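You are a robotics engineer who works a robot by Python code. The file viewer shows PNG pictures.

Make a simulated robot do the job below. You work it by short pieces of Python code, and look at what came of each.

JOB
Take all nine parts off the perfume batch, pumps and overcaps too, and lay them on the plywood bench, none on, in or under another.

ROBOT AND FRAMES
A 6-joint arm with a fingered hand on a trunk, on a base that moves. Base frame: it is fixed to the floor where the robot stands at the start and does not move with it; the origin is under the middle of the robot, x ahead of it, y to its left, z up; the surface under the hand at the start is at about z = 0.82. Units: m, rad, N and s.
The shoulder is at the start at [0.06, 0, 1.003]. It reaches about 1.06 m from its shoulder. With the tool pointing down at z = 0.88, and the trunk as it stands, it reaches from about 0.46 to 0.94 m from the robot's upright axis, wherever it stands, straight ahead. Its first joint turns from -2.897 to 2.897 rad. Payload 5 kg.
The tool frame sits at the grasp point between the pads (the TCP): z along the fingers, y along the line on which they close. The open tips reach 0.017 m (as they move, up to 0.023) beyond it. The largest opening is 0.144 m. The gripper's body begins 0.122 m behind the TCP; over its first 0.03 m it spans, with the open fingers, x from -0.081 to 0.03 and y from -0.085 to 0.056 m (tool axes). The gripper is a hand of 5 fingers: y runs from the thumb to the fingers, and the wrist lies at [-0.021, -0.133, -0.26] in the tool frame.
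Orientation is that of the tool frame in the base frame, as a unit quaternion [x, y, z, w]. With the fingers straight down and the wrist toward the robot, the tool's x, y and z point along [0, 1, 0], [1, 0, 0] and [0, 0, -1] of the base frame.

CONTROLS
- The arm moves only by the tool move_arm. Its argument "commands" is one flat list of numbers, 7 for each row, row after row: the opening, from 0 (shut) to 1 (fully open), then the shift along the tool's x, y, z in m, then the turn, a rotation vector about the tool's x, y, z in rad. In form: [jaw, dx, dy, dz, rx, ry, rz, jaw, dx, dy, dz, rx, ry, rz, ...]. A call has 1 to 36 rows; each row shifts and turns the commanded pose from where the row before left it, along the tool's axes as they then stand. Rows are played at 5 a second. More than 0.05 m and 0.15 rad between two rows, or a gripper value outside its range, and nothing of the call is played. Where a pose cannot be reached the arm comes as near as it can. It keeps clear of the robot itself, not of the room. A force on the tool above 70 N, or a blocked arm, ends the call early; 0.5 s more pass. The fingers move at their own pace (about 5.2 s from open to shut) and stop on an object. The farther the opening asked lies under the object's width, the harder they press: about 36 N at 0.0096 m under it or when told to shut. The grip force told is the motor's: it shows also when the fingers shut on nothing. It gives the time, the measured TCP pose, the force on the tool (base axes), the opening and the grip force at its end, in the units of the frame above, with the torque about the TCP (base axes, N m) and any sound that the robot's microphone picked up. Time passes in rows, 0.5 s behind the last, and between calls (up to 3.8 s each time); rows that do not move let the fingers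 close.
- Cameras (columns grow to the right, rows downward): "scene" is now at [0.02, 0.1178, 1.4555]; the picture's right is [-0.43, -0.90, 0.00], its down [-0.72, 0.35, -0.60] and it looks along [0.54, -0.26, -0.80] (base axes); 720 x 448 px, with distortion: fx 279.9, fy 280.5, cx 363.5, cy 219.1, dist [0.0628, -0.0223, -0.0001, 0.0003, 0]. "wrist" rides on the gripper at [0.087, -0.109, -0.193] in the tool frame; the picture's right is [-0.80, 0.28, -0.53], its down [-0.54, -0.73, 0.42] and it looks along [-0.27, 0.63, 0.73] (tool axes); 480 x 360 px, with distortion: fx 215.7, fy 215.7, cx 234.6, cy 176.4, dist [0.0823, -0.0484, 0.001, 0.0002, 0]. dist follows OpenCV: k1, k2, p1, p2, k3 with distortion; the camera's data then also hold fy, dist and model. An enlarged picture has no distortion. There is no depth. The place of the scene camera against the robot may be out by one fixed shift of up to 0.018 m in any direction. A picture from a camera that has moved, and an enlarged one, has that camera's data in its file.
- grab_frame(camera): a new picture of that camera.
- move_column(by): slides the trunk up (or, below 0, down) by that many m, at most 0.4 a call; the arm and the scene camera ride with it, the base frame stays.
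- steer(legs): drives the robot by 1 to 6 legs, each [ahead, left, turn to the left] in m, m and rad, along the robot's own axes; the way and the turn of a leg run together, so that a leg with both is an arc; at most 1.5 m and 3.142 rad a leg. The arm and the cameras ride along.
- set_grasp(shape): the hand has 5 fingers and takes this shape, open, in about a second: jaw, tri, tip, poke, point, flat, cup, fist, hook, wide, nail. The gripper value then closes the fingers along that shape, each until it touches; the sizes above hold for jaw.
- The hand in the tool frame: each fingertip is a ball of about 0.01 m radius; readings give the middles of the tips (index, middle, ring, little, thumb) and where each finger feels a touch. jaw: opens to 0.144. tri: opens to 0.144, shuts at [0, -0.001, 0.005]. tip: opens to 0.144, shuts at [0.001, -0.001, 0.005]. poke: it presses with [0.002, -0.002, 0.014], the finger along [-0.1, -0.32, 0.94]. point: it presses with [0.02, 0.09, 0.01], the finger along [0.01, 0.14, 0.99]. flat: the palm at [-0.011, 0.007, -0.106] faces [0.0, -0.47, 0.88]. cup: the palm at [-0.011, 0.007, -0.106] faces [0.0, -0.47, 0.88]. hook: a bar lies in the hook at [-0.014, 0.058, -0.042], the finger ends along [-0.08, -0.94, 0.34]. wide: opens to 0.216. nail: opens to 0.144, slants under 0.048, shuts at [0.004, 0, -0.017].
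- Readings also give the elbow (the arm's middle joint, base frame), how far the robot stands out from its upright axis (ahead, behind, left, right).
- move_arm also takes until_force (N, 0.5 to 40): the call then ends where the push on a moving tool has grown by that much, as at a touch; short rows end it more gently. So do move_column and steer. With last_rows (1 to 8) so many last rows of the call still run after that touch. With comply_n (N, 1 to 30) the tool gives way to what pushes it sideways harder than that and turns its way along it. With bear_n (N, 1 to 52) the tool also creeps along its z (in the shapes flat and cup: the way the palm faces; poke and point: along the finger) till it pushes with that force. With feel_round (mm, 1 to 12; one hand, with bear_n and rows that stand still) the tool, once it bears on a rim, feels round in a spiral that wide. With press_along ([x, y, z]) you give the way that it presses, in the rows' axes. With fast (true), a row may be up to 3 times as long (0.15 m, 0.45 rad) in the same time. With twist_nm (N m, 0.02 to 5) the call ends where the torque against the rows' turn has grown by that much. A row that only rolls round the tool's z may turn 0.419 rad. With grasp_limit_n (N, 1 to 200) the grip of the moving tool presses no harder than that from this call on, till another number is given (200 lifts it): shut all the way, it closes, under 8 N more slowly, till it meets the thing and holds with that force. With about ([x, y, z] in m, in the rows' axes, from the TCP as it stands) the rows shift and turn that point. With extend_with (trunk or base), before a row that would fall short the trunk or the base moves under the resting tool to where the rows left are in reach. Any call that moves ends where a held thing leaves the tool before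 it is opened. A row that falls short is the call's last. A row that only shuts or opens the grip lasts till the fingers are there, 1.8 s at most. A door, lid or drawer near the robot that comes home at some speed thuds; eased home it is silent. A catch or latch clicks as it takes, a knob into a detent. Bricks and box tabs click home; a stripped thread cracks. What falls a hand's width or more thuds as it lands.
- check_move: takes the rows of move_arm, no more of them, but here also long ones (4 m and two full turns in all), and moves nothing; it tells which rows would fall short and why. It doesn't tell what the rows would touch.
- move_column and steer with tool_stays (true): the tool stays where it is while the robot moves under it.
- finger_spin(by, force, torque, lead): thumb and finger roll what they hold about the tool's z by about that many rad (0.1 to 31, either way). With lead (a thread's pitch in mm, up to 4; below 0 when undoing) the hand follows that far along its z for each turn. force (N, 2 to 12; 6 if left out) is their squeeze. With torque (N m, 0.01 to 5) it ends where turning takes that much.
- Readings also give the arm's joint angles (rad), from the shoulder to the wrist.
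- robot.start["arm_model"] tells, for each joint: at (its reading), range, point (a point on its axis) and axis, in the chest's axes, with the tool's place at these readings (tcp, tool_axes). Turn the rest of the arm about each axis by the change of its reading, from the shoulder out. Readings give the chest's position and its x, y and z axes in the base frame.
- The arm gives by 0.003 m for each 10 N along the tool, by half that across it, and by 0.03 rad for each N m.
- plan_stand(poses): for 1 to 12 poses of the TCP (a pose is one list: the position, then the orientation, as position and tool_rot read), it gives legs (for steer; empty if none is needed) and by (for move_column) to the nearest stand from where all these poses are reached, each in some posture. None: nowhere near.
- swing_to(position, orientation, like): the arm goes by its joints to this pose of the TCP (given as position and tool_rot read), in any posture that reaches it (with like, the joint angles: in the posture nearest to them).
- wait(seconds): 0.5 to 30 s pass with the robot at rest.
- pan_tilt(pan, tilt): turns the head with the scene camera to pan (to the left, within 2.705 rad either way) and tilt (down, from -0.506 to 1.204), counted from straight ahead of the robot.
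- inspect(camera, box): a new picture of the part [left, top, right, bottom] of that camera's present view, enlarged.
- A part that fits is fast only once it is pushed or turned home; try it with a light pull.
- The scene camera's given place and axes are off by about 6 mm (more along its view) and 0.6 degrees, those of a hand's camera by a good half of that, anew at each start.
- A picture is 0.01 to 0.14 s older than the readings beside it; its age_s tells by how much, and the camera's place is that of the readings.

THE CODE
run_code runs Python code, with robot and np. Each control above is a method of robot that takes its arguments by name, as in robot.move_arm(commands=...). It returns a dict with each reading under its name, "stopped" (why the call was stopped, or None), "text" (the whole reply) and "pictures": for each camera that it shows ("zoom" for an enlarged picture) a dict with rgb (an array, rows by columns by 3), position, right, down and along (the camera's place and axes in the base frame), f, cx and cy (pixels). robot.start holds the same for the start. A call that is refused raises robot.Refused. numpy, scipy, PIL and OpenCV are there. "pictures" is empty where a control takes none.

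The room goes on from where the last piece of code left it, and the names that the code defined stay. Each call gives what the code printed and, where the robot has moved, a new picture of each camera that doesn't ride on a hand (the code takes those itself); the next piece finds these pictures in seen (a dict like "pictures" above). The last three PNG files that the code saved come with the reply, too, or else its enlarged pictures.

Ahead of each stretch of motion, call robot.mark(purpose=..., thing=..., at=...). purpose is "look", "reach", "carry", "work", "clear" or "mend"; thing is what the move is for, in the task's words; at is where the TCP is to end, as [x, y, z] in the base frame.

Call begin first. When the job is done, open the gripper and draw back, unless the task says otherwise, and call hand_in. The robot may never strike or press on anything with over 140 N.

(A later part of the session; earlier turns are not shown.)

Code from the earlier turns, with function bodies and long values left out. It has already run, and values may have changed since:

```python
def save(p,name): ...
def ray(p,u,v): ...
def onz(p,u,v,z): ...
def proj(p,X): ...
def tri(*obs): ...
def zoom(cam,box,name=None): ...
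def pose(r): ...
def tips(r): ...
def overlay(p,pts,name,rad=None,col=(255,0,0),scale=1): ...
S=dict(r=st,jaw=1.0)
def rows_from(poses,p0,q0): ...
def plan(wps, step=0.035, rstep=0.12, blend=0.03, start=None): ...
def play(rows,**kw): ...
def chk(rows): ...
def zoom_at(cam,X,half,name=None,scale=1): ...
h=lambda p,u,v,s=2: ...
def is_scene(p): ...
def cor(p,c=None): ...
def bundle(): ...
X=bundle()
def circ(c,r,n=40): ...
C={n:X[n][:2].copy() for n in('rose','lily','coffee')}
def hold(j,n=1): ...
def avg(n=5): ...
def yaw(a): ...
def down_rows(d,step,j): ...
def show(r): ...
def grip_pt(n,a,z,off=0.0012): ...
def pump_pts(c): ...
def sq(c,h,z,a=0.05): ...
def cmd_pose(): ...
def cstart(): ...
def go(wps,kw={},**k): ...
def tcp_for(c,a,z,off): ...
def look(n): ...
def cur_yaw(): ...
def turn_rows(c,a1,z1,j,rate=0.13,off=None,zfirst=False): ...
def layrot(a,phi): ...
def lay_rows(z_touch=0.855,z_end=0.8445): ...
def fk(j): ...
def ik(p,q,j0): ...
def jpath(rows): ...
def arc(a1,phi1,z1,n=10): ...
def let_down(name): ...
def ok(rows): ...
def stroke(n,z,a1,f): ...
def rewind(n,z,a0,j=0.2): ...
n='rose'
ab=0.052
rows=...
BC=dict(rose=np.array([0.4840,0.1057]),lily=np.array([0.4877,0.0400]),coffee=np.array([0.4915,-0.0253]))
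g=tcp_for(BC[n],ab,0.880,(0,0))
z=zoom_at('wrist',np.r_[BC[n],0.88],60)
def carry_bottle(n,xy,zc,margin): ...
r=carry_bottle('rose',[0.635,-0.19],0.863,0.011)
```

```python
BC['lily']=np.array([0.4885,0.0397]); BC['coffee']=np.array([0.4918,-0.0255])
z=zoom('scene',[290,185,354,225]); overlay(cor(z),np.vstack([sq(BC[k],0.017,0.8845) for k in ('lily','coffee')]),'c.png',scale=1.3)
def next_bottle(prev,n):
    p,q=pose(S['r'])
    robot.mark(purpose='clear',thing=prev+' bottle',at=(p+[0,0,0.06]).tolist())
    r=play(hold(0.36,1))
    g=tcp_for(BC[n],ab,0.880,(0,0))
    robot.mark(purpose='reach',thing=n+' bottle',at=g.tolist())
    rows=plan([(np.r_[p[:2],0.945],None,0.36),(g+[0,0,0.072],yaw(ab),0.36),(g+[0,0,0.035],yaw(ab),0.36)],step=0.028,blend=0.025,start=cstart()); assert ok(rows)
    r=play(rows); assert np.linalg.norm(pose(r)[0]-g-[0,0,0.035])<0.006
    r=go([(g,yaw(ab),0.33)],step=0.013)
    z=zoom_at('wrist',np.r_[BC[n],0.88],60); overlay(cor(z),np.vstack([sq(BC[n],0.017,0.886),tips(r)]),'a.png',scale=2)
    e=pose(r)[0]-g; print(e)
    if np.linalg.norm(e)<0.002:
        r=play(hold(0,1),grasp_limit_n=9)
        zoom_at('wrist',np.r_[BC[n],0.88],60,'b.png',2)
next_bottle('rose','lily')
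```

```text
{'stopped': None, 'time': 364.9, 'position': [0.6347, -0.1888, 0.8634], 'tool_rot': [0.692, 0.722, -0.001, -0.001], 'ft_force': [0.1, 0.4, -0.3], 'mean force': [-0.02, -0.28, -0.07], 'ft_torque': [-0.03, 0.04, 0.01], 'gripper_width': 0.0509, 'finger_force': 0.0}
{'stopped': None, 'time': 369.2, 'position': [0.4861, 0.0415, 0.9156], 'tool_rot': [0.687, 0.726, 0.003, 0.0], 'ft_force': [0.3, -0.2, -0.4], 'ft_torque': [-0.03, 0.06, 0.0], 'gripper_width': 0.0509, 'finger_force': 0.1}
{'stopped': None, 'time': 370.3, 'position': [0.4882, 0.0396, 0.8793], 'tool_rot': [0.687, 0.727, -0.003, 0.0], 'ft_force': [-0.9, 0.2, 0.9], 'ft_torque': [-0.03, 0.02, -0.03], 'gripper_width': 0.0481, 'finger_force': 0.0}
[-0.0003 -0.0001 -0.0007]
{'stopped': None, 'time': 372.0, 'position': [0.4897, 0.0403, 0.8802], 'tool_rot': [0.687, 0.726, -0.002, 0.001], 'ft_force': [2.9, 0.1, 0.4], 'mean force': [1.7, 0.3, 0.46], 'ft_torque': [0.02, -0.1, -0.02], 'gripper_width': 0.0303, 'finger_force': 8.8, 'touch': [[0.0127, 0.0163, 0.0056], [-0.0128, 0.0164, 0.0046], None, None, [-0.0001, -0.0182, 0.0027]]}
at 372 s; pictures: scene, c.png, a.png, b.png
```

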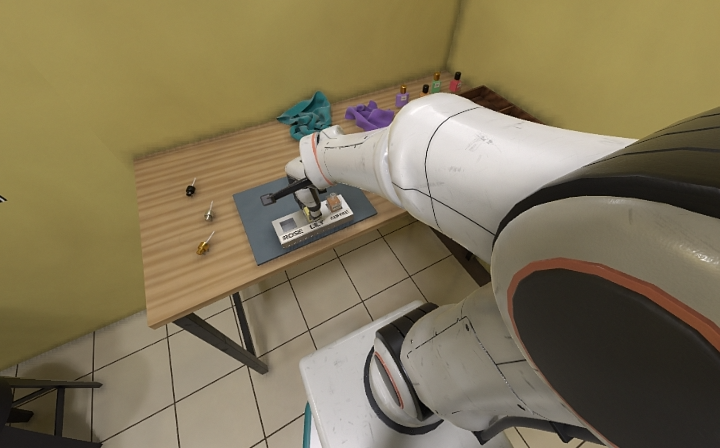

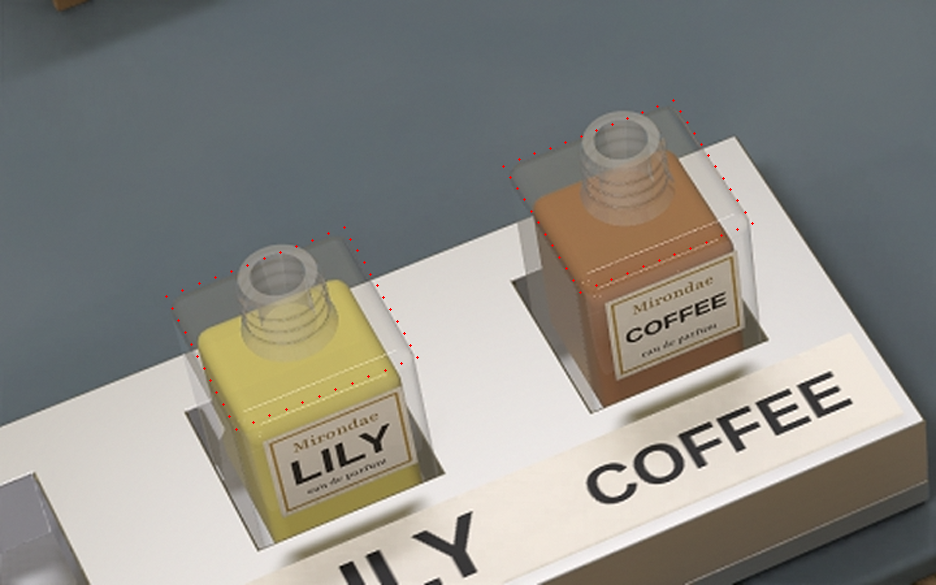

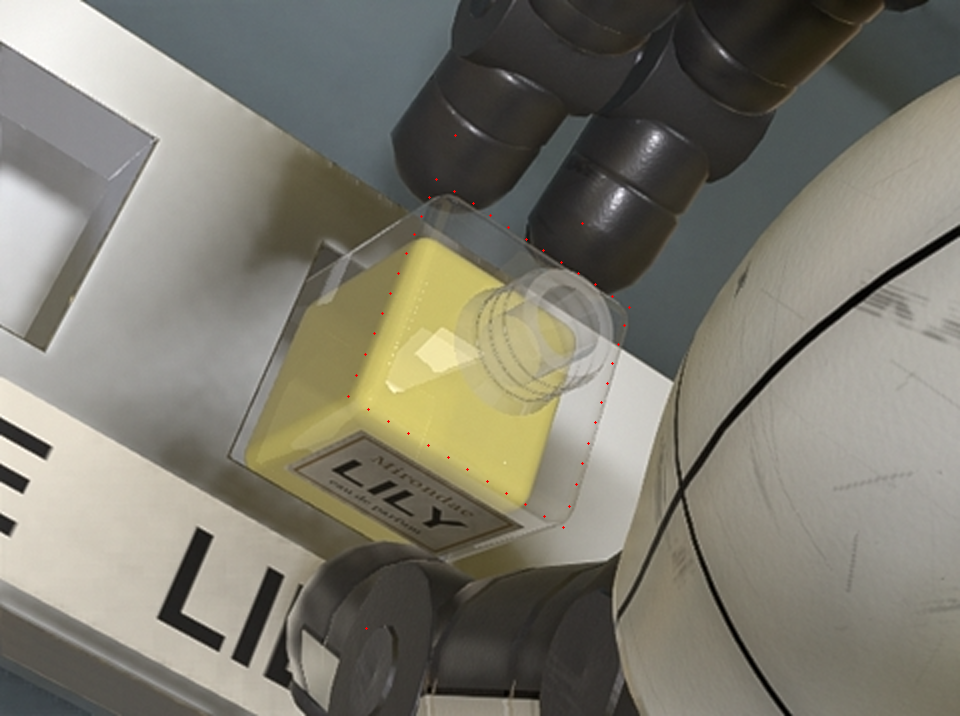

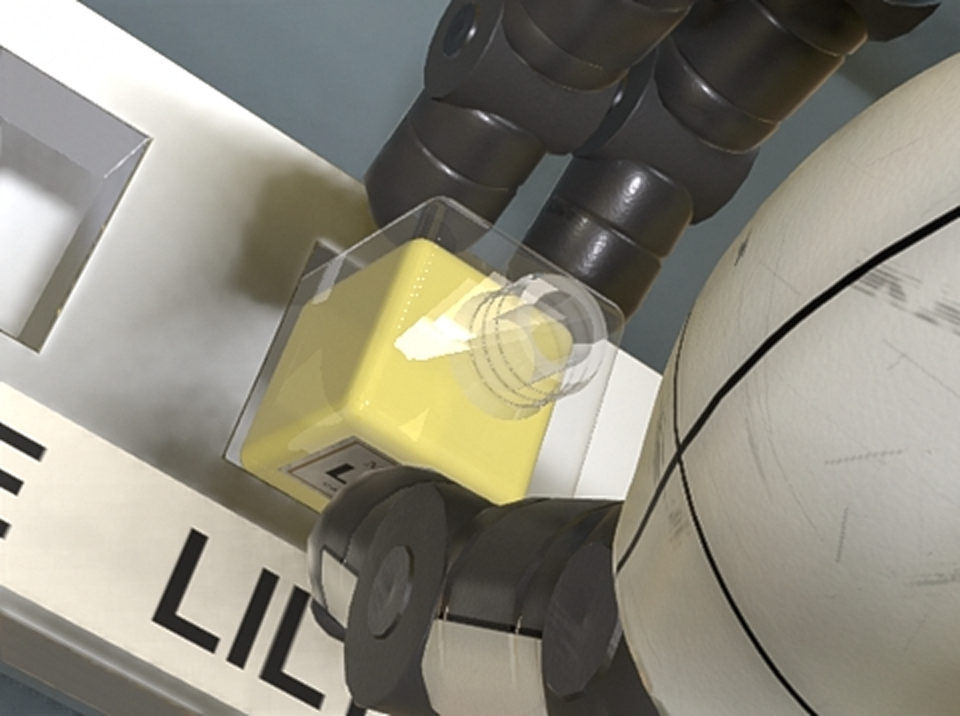

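```python
BC['lily']=np.array([0.4893,0.0398])
r=carry_bottle('lily',[0.635,-0.26],0.864,0.007)
```

```text
{'stopped': None, 'time': 373.7, 'position': [0.4882, 0.0389, 0.9086], 'tool_rot': [0.687, 0.726, -0.003, 0.001], 'ft_force': [-0.2, -0.7, -0.9], 'ft_torque': [-0.06, 0.0, 0.01], 'gripper_width': 0.0312, 'finger_force': 9.3, 'touch': [[0.013, 0.0151, 0.0063], [-0.0128, 0.0151, 0.0049], None, None, [0.0003, -0.0186, 0.0028]]}
{'stopped': None, 'time': 379.2, 'position': [0.6354, -0.2603, 0.8718], 'tool_rot': [0.689, 0.725, 0.0, 0.002], 'ft_force': [0.2, 0.5, -0.8], 'ft_torque': [0.02, -0.04, 0.01], 'gripper_width': 0.0307, 'finger_force': 9.1, 'touch': [[0.0129, 0.0154, 0.0059], [-0.0128, 0.015, 0.0052], None, None, [0.0004, -0.0198, 0.0042]]}
{'stopped': "stopped in row 7: the force on the tool changed by as much as was asked; the commanded pose now lies on the row's line, as far along as the tool got", 'time': 381.2, 'position': [0.6349, -0.2608, 0.8639], 'tool_rot': [0.689, 0.725, -0.001, 0.002], 'ft_force': [-0.8, -0.1, -0.2], 'ft_torque': [0.03, 0.02, 0.0], 'gripper_width': 0.0307, 'finger_force': 8.8, 'touch': [[0.0132, 0.0144, 0.0063], [-0.0125, 0.0152, 0.0047], None, None, [-0.0004, -0.0192, 0.0041]]}
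at 381 s; pictures: scene, a.png, b.png, c.png
```

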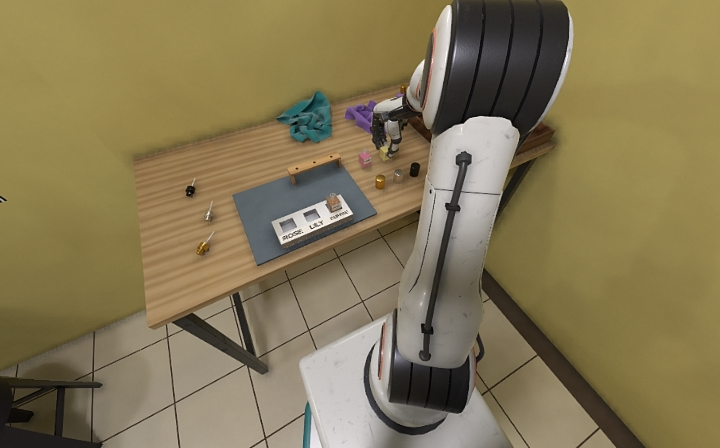

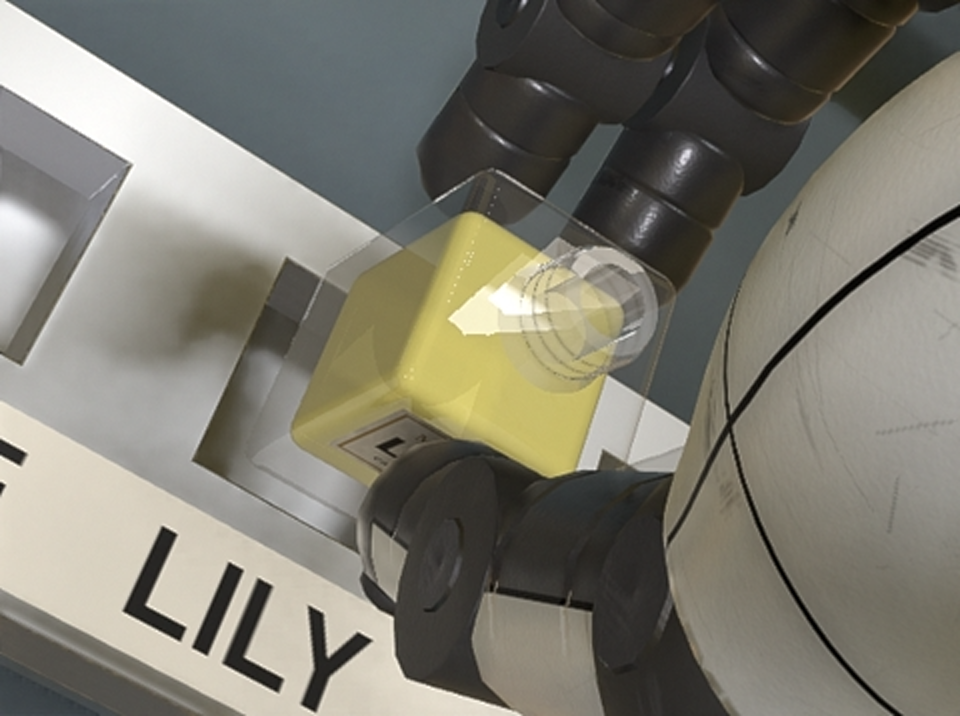

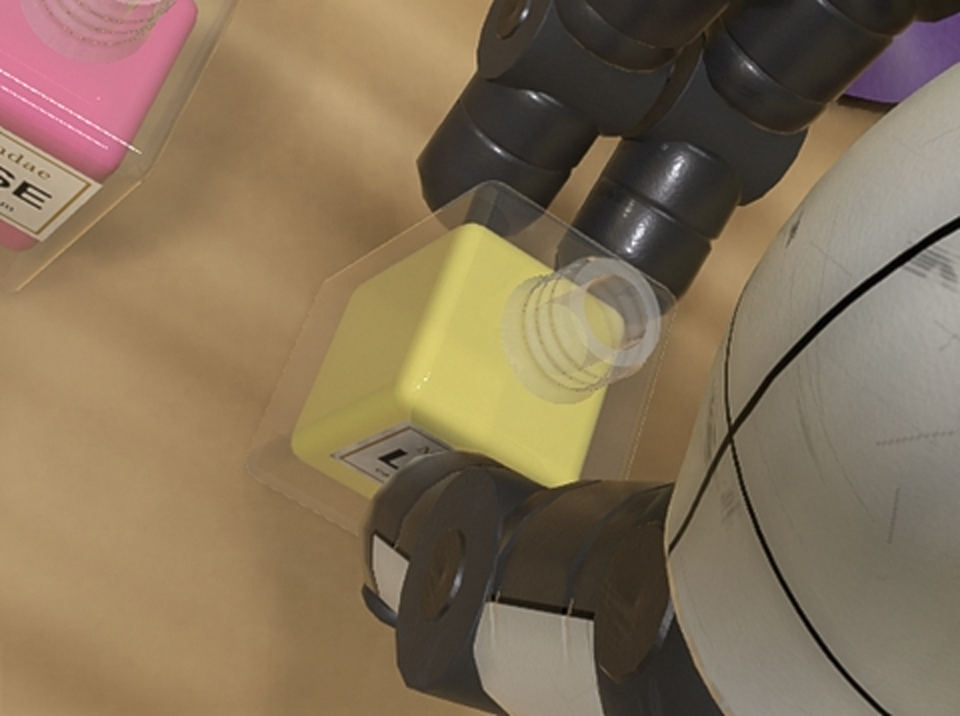

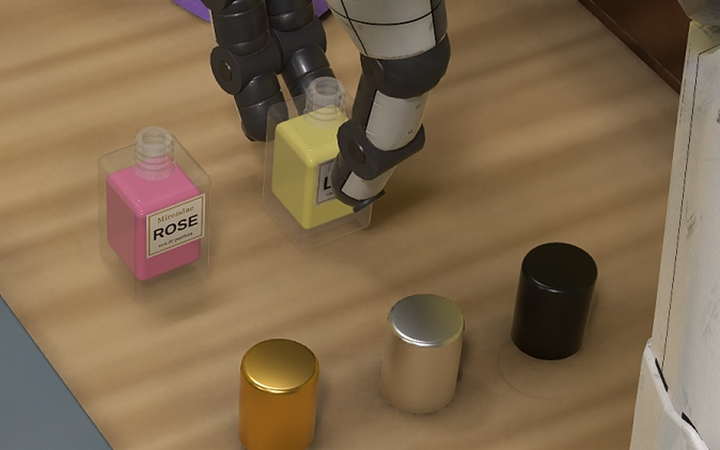

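```python
BC['coffee']=np.array([0.4924,-0.0256])
next_bottle('lily','coffee')
```

```text
{'stopped': None, 'time': 382.9, 'position': [0.6349, -0.2608, 0.8637], 'tool_rot': [0.689, 0.725, -0.001, 0.002], 'ft_force': [-0.1, -0.2, 0.6], 'mean force': [-0.03, -0.05, 0.15], 'ft_torque': [-0.01, -0.01, 0.01], 'gripper_width': 0.0526, 'finger_force': 0.2}
{'stopped': None, 'time': 387.2, 'position': [0.4923, -0.0266, 0.9157], 'tool_rot': [0.688, 0.726, -0.002, -0.001], 'ft_force': [-0.1, 0.2, -0.2], 'ft_torque': [0.01, -0.01, 0.02], 'gripper_width': 0.0526, 'finger_force': 0.0}
{'stopped': None, 'time': 388.6, 'position': [0.4934, -0.0258, 0.8804], 'tool_rot': [0.689, 0.725, 0.002, 0.0], 'ft_force': [0.0, 0.2, -0.4], 'ft_torque': [-0.02, -0.02, -0.01], 'gripper_width': 0.0481, 'finger_force': 0.1}
[ 0.001  -0.0002  0.0004]
{'stopped': None, 'time': 390.3, 'position': [0.4932, -0.0257, 0.8802], 'tool_rot': [0.689, 0.725, 0.003, -0.001], 'ft_force': [0.3, 0.1, 0.0], 'mean force': [-0.27, -0.19, -0.01], 'ft_torque': [-0.02, 0.0, 0.02], 'gripper_width': 0.031, 'finger_force': 9.1, 'touch': [[0.0119, 0.0183, 0.005], [-0.0125, 0.0181, 0.0059], None, None, [0.0, -0.0164, 0.0039]]}
at 390 s; pictures: scene, a.png, b.png
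```

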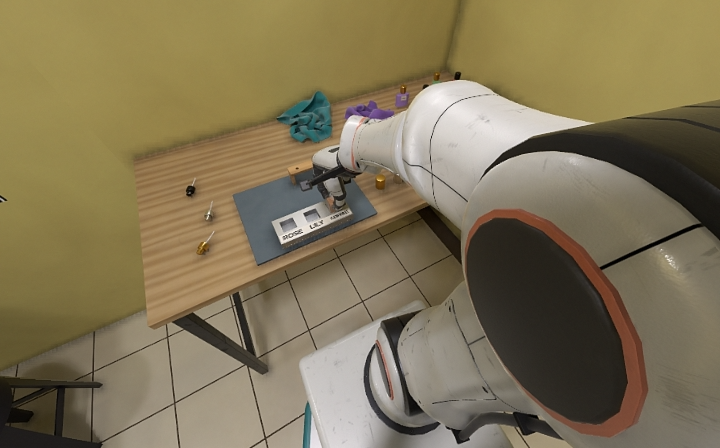

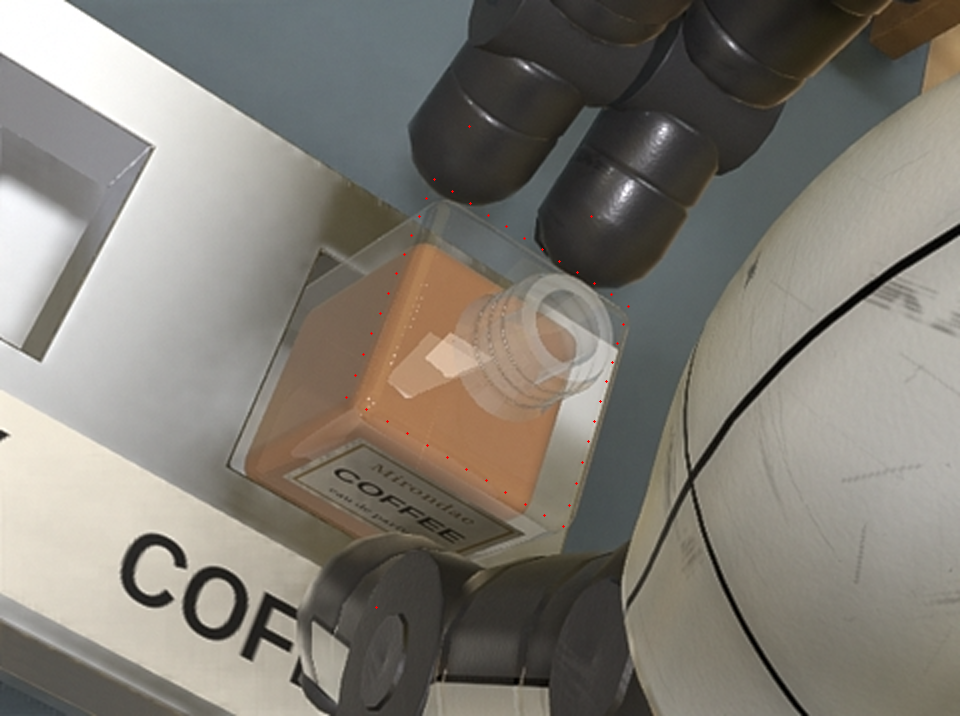

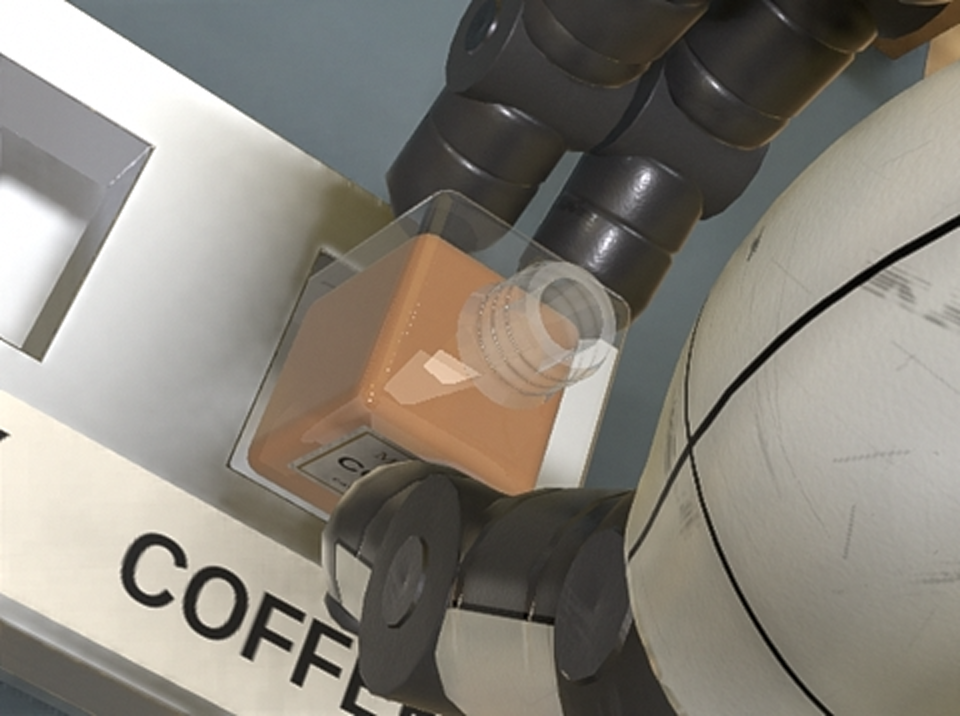

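```python
r=carry_bottle('coffee',[0.635,-0.327],0.864,0.007)
```

```text
{'stopped': None, 'time': 391.9, 'position': [0.4926, -0.0251, 0.9092], 'tool_rot': [0.689, 0.725, 0.003, 0.0], 'ft_force': [0.3, -1.5, 0.2], 'ft_torque': [-0.04, 0.01, 0.01], 'gripper_width': 0.0296, 'finger_force': 8.4, 'touch': [[0.0123, 0.0173, 0.0045], [-0.0126, 0.018, 0.0044], None, None, [0.0002, -0.0162, 0.0038]]}
{'stopped': None, 'time': 397.4, 'position': [0.6335, -0.328, 0.8713], 'tool_rot': [0.689, 0.725, 0.003, -0.001], 'ft_force': [0.2, -0.4, -0.5], 'ft_torque': [-0.02, -0.04, 0.01], 'gripper_width': 0.0304, 'finger_force': 8.6, 'touch': [[0.0125, 0.0182, 0.0046], [-0.0119, 0.0168, 0.0046], None, None, [0.001, -0.0159, 0.0045]]}
{'stopped': "stopped in row 8: the force on the tool changed by as much as was asked; the commanded pose now lies on the row's line, as far along as the tool got", 'time': 399.4, 'position': [0.6338, -0.328, 0.8644], 'tool_rot': [0.689, 0.725, 0.003, -0.001], 'ft_force': [0.0, 0.8, 1.5], 'ft_torque': [-0.02, 0.0, -0.03], 'gripper_width': 0.0306, 'finger_force': 9.1, 'touch': [[0.0128, 0.0177, 0.0044], [-0.0119, 0.017, 0.0044], None, None, [-0.0002, -0.0157, 0.0038]]}
at 399 s; pictures: scene, a.png, b.png, c.png
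```

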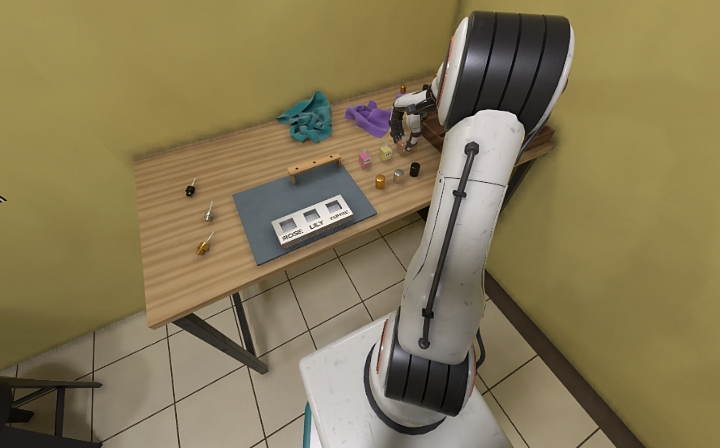

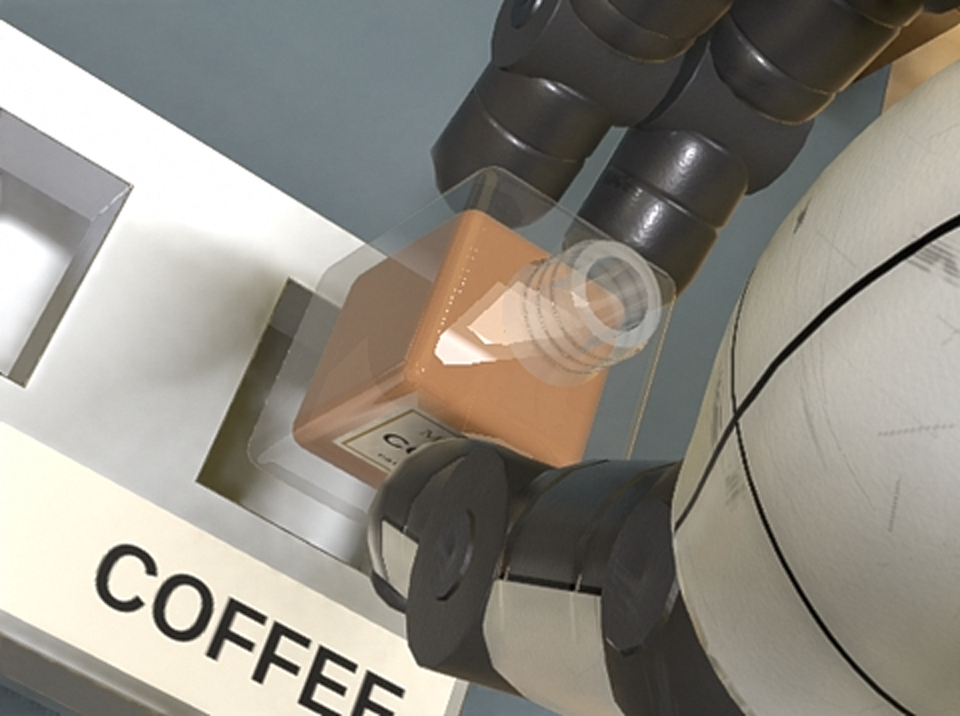

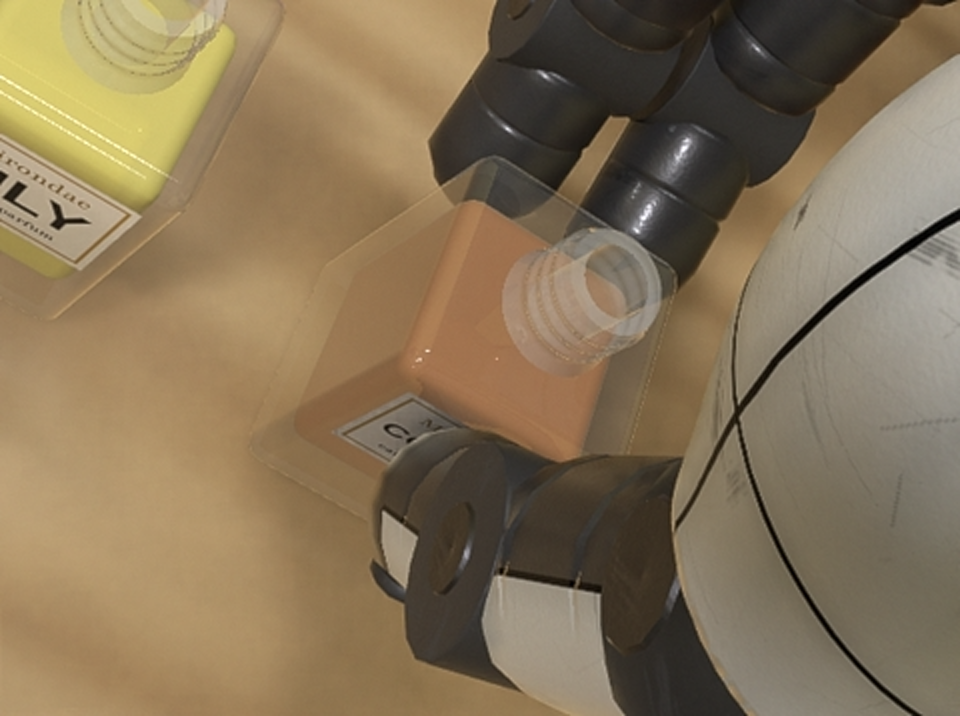

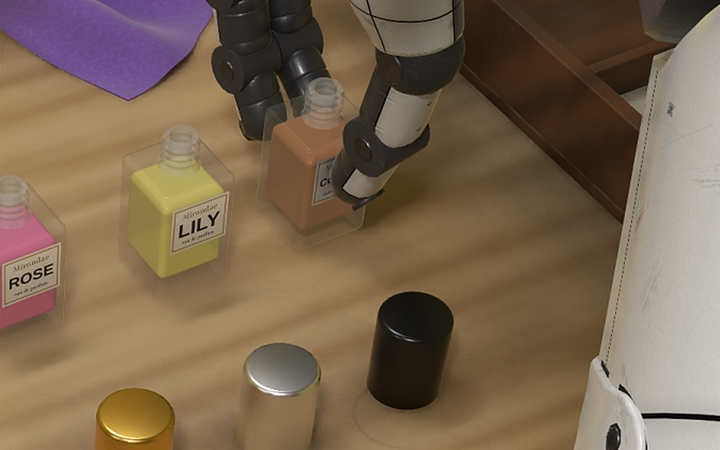

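```python
p,q=pose(S['r']); e_=np.array([0.55,-0.33,1.07])
robot.mark(purpose='clear',thing='coffee bottle',at=e_.tolist())
r=play(hold(0.38,1))
rows=plan([(p+[0,0,0.1],None,0.7),(e_,None,1.0)],step=0.018,start=cstart()); assert ok(rows)
r=play(rows)
za=zoom('scene',[160,160,320,275],'a.png')
zb=zoom('scene',[335,130,435,198],'b.png')
zc=zoom('scene',[225,140,385,270]); overlay(cor(zc),np.array([X[k] for k in X if k not in C]),'c.png',scale=1.3)
```

```text
{'stopped': None, 'time': 401.0, 'position': [0.6341, -0.3267, 0.8635], 'tool_rot': [0.689, 0.725, 0.003, -0.001], 'ft_force': [0.4, 0.2, -0.8], 'mean force': [-0.42, -0.06, 0.27], 'ft_torque': [0.02, 0.01, 0.02], 'gripper_width': 0.0529, 'finger_force': 0.1}
{'stopped': None, 'time': 404.5, 'position': [0.5509, -0.3308, 1.0697], 'tool_rot': [0.689, 0.725, 0.003, 0.0], 'ft_force': [-0.3, 0.2, 0.6], 'ft_torque': [-0.01, -0.01, -0.01], 'gripper_width': 0.1379, 'finger_force': 0.0}
at 404 s; pictures: scene, a.png, b.png, c.png
```

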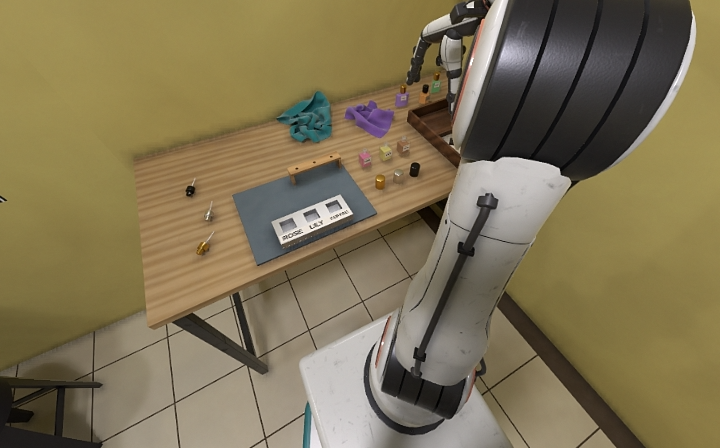

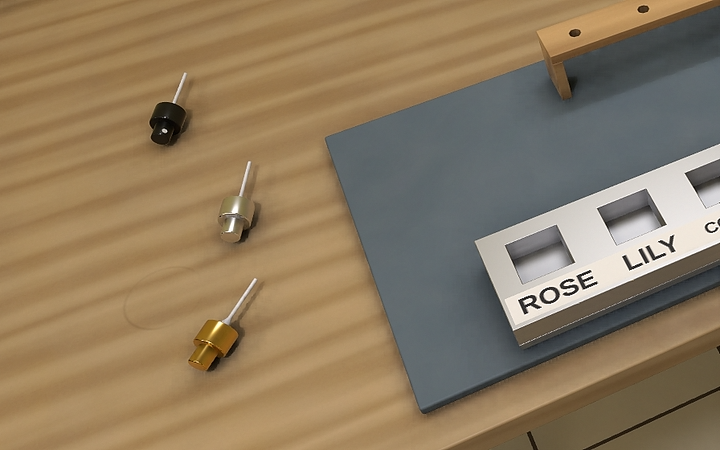

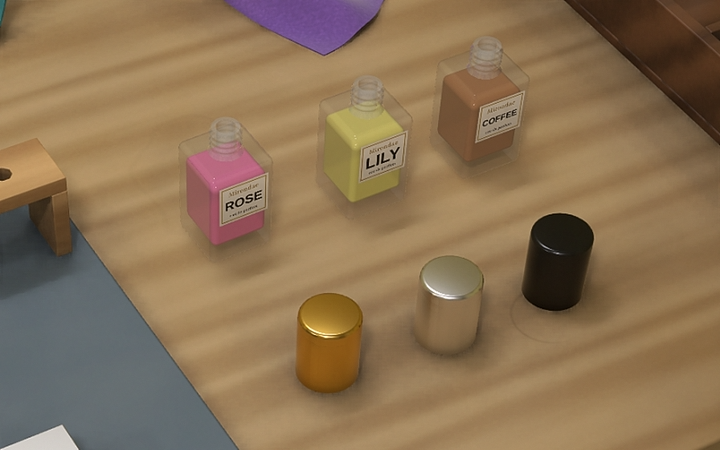

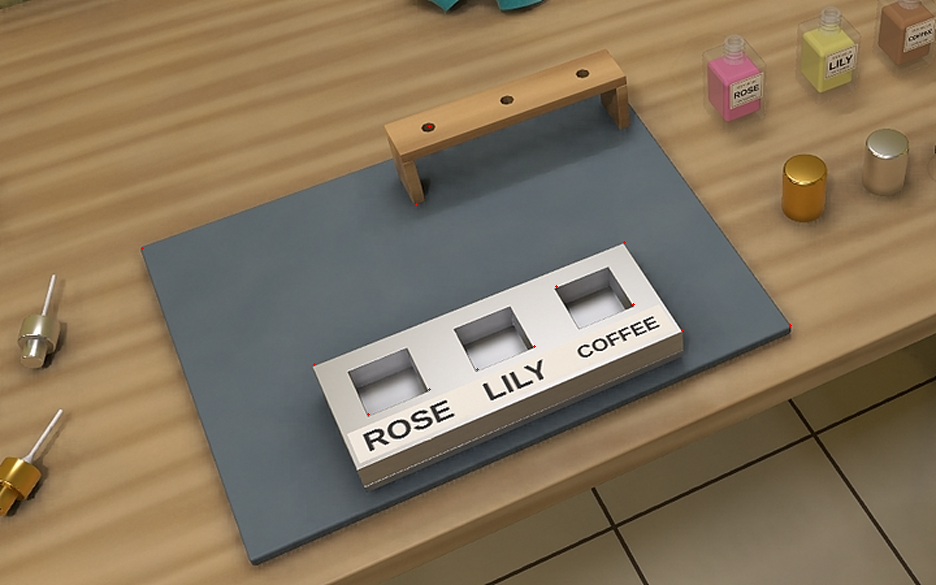

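Request:
hand_in()

```text
Handed in.
```

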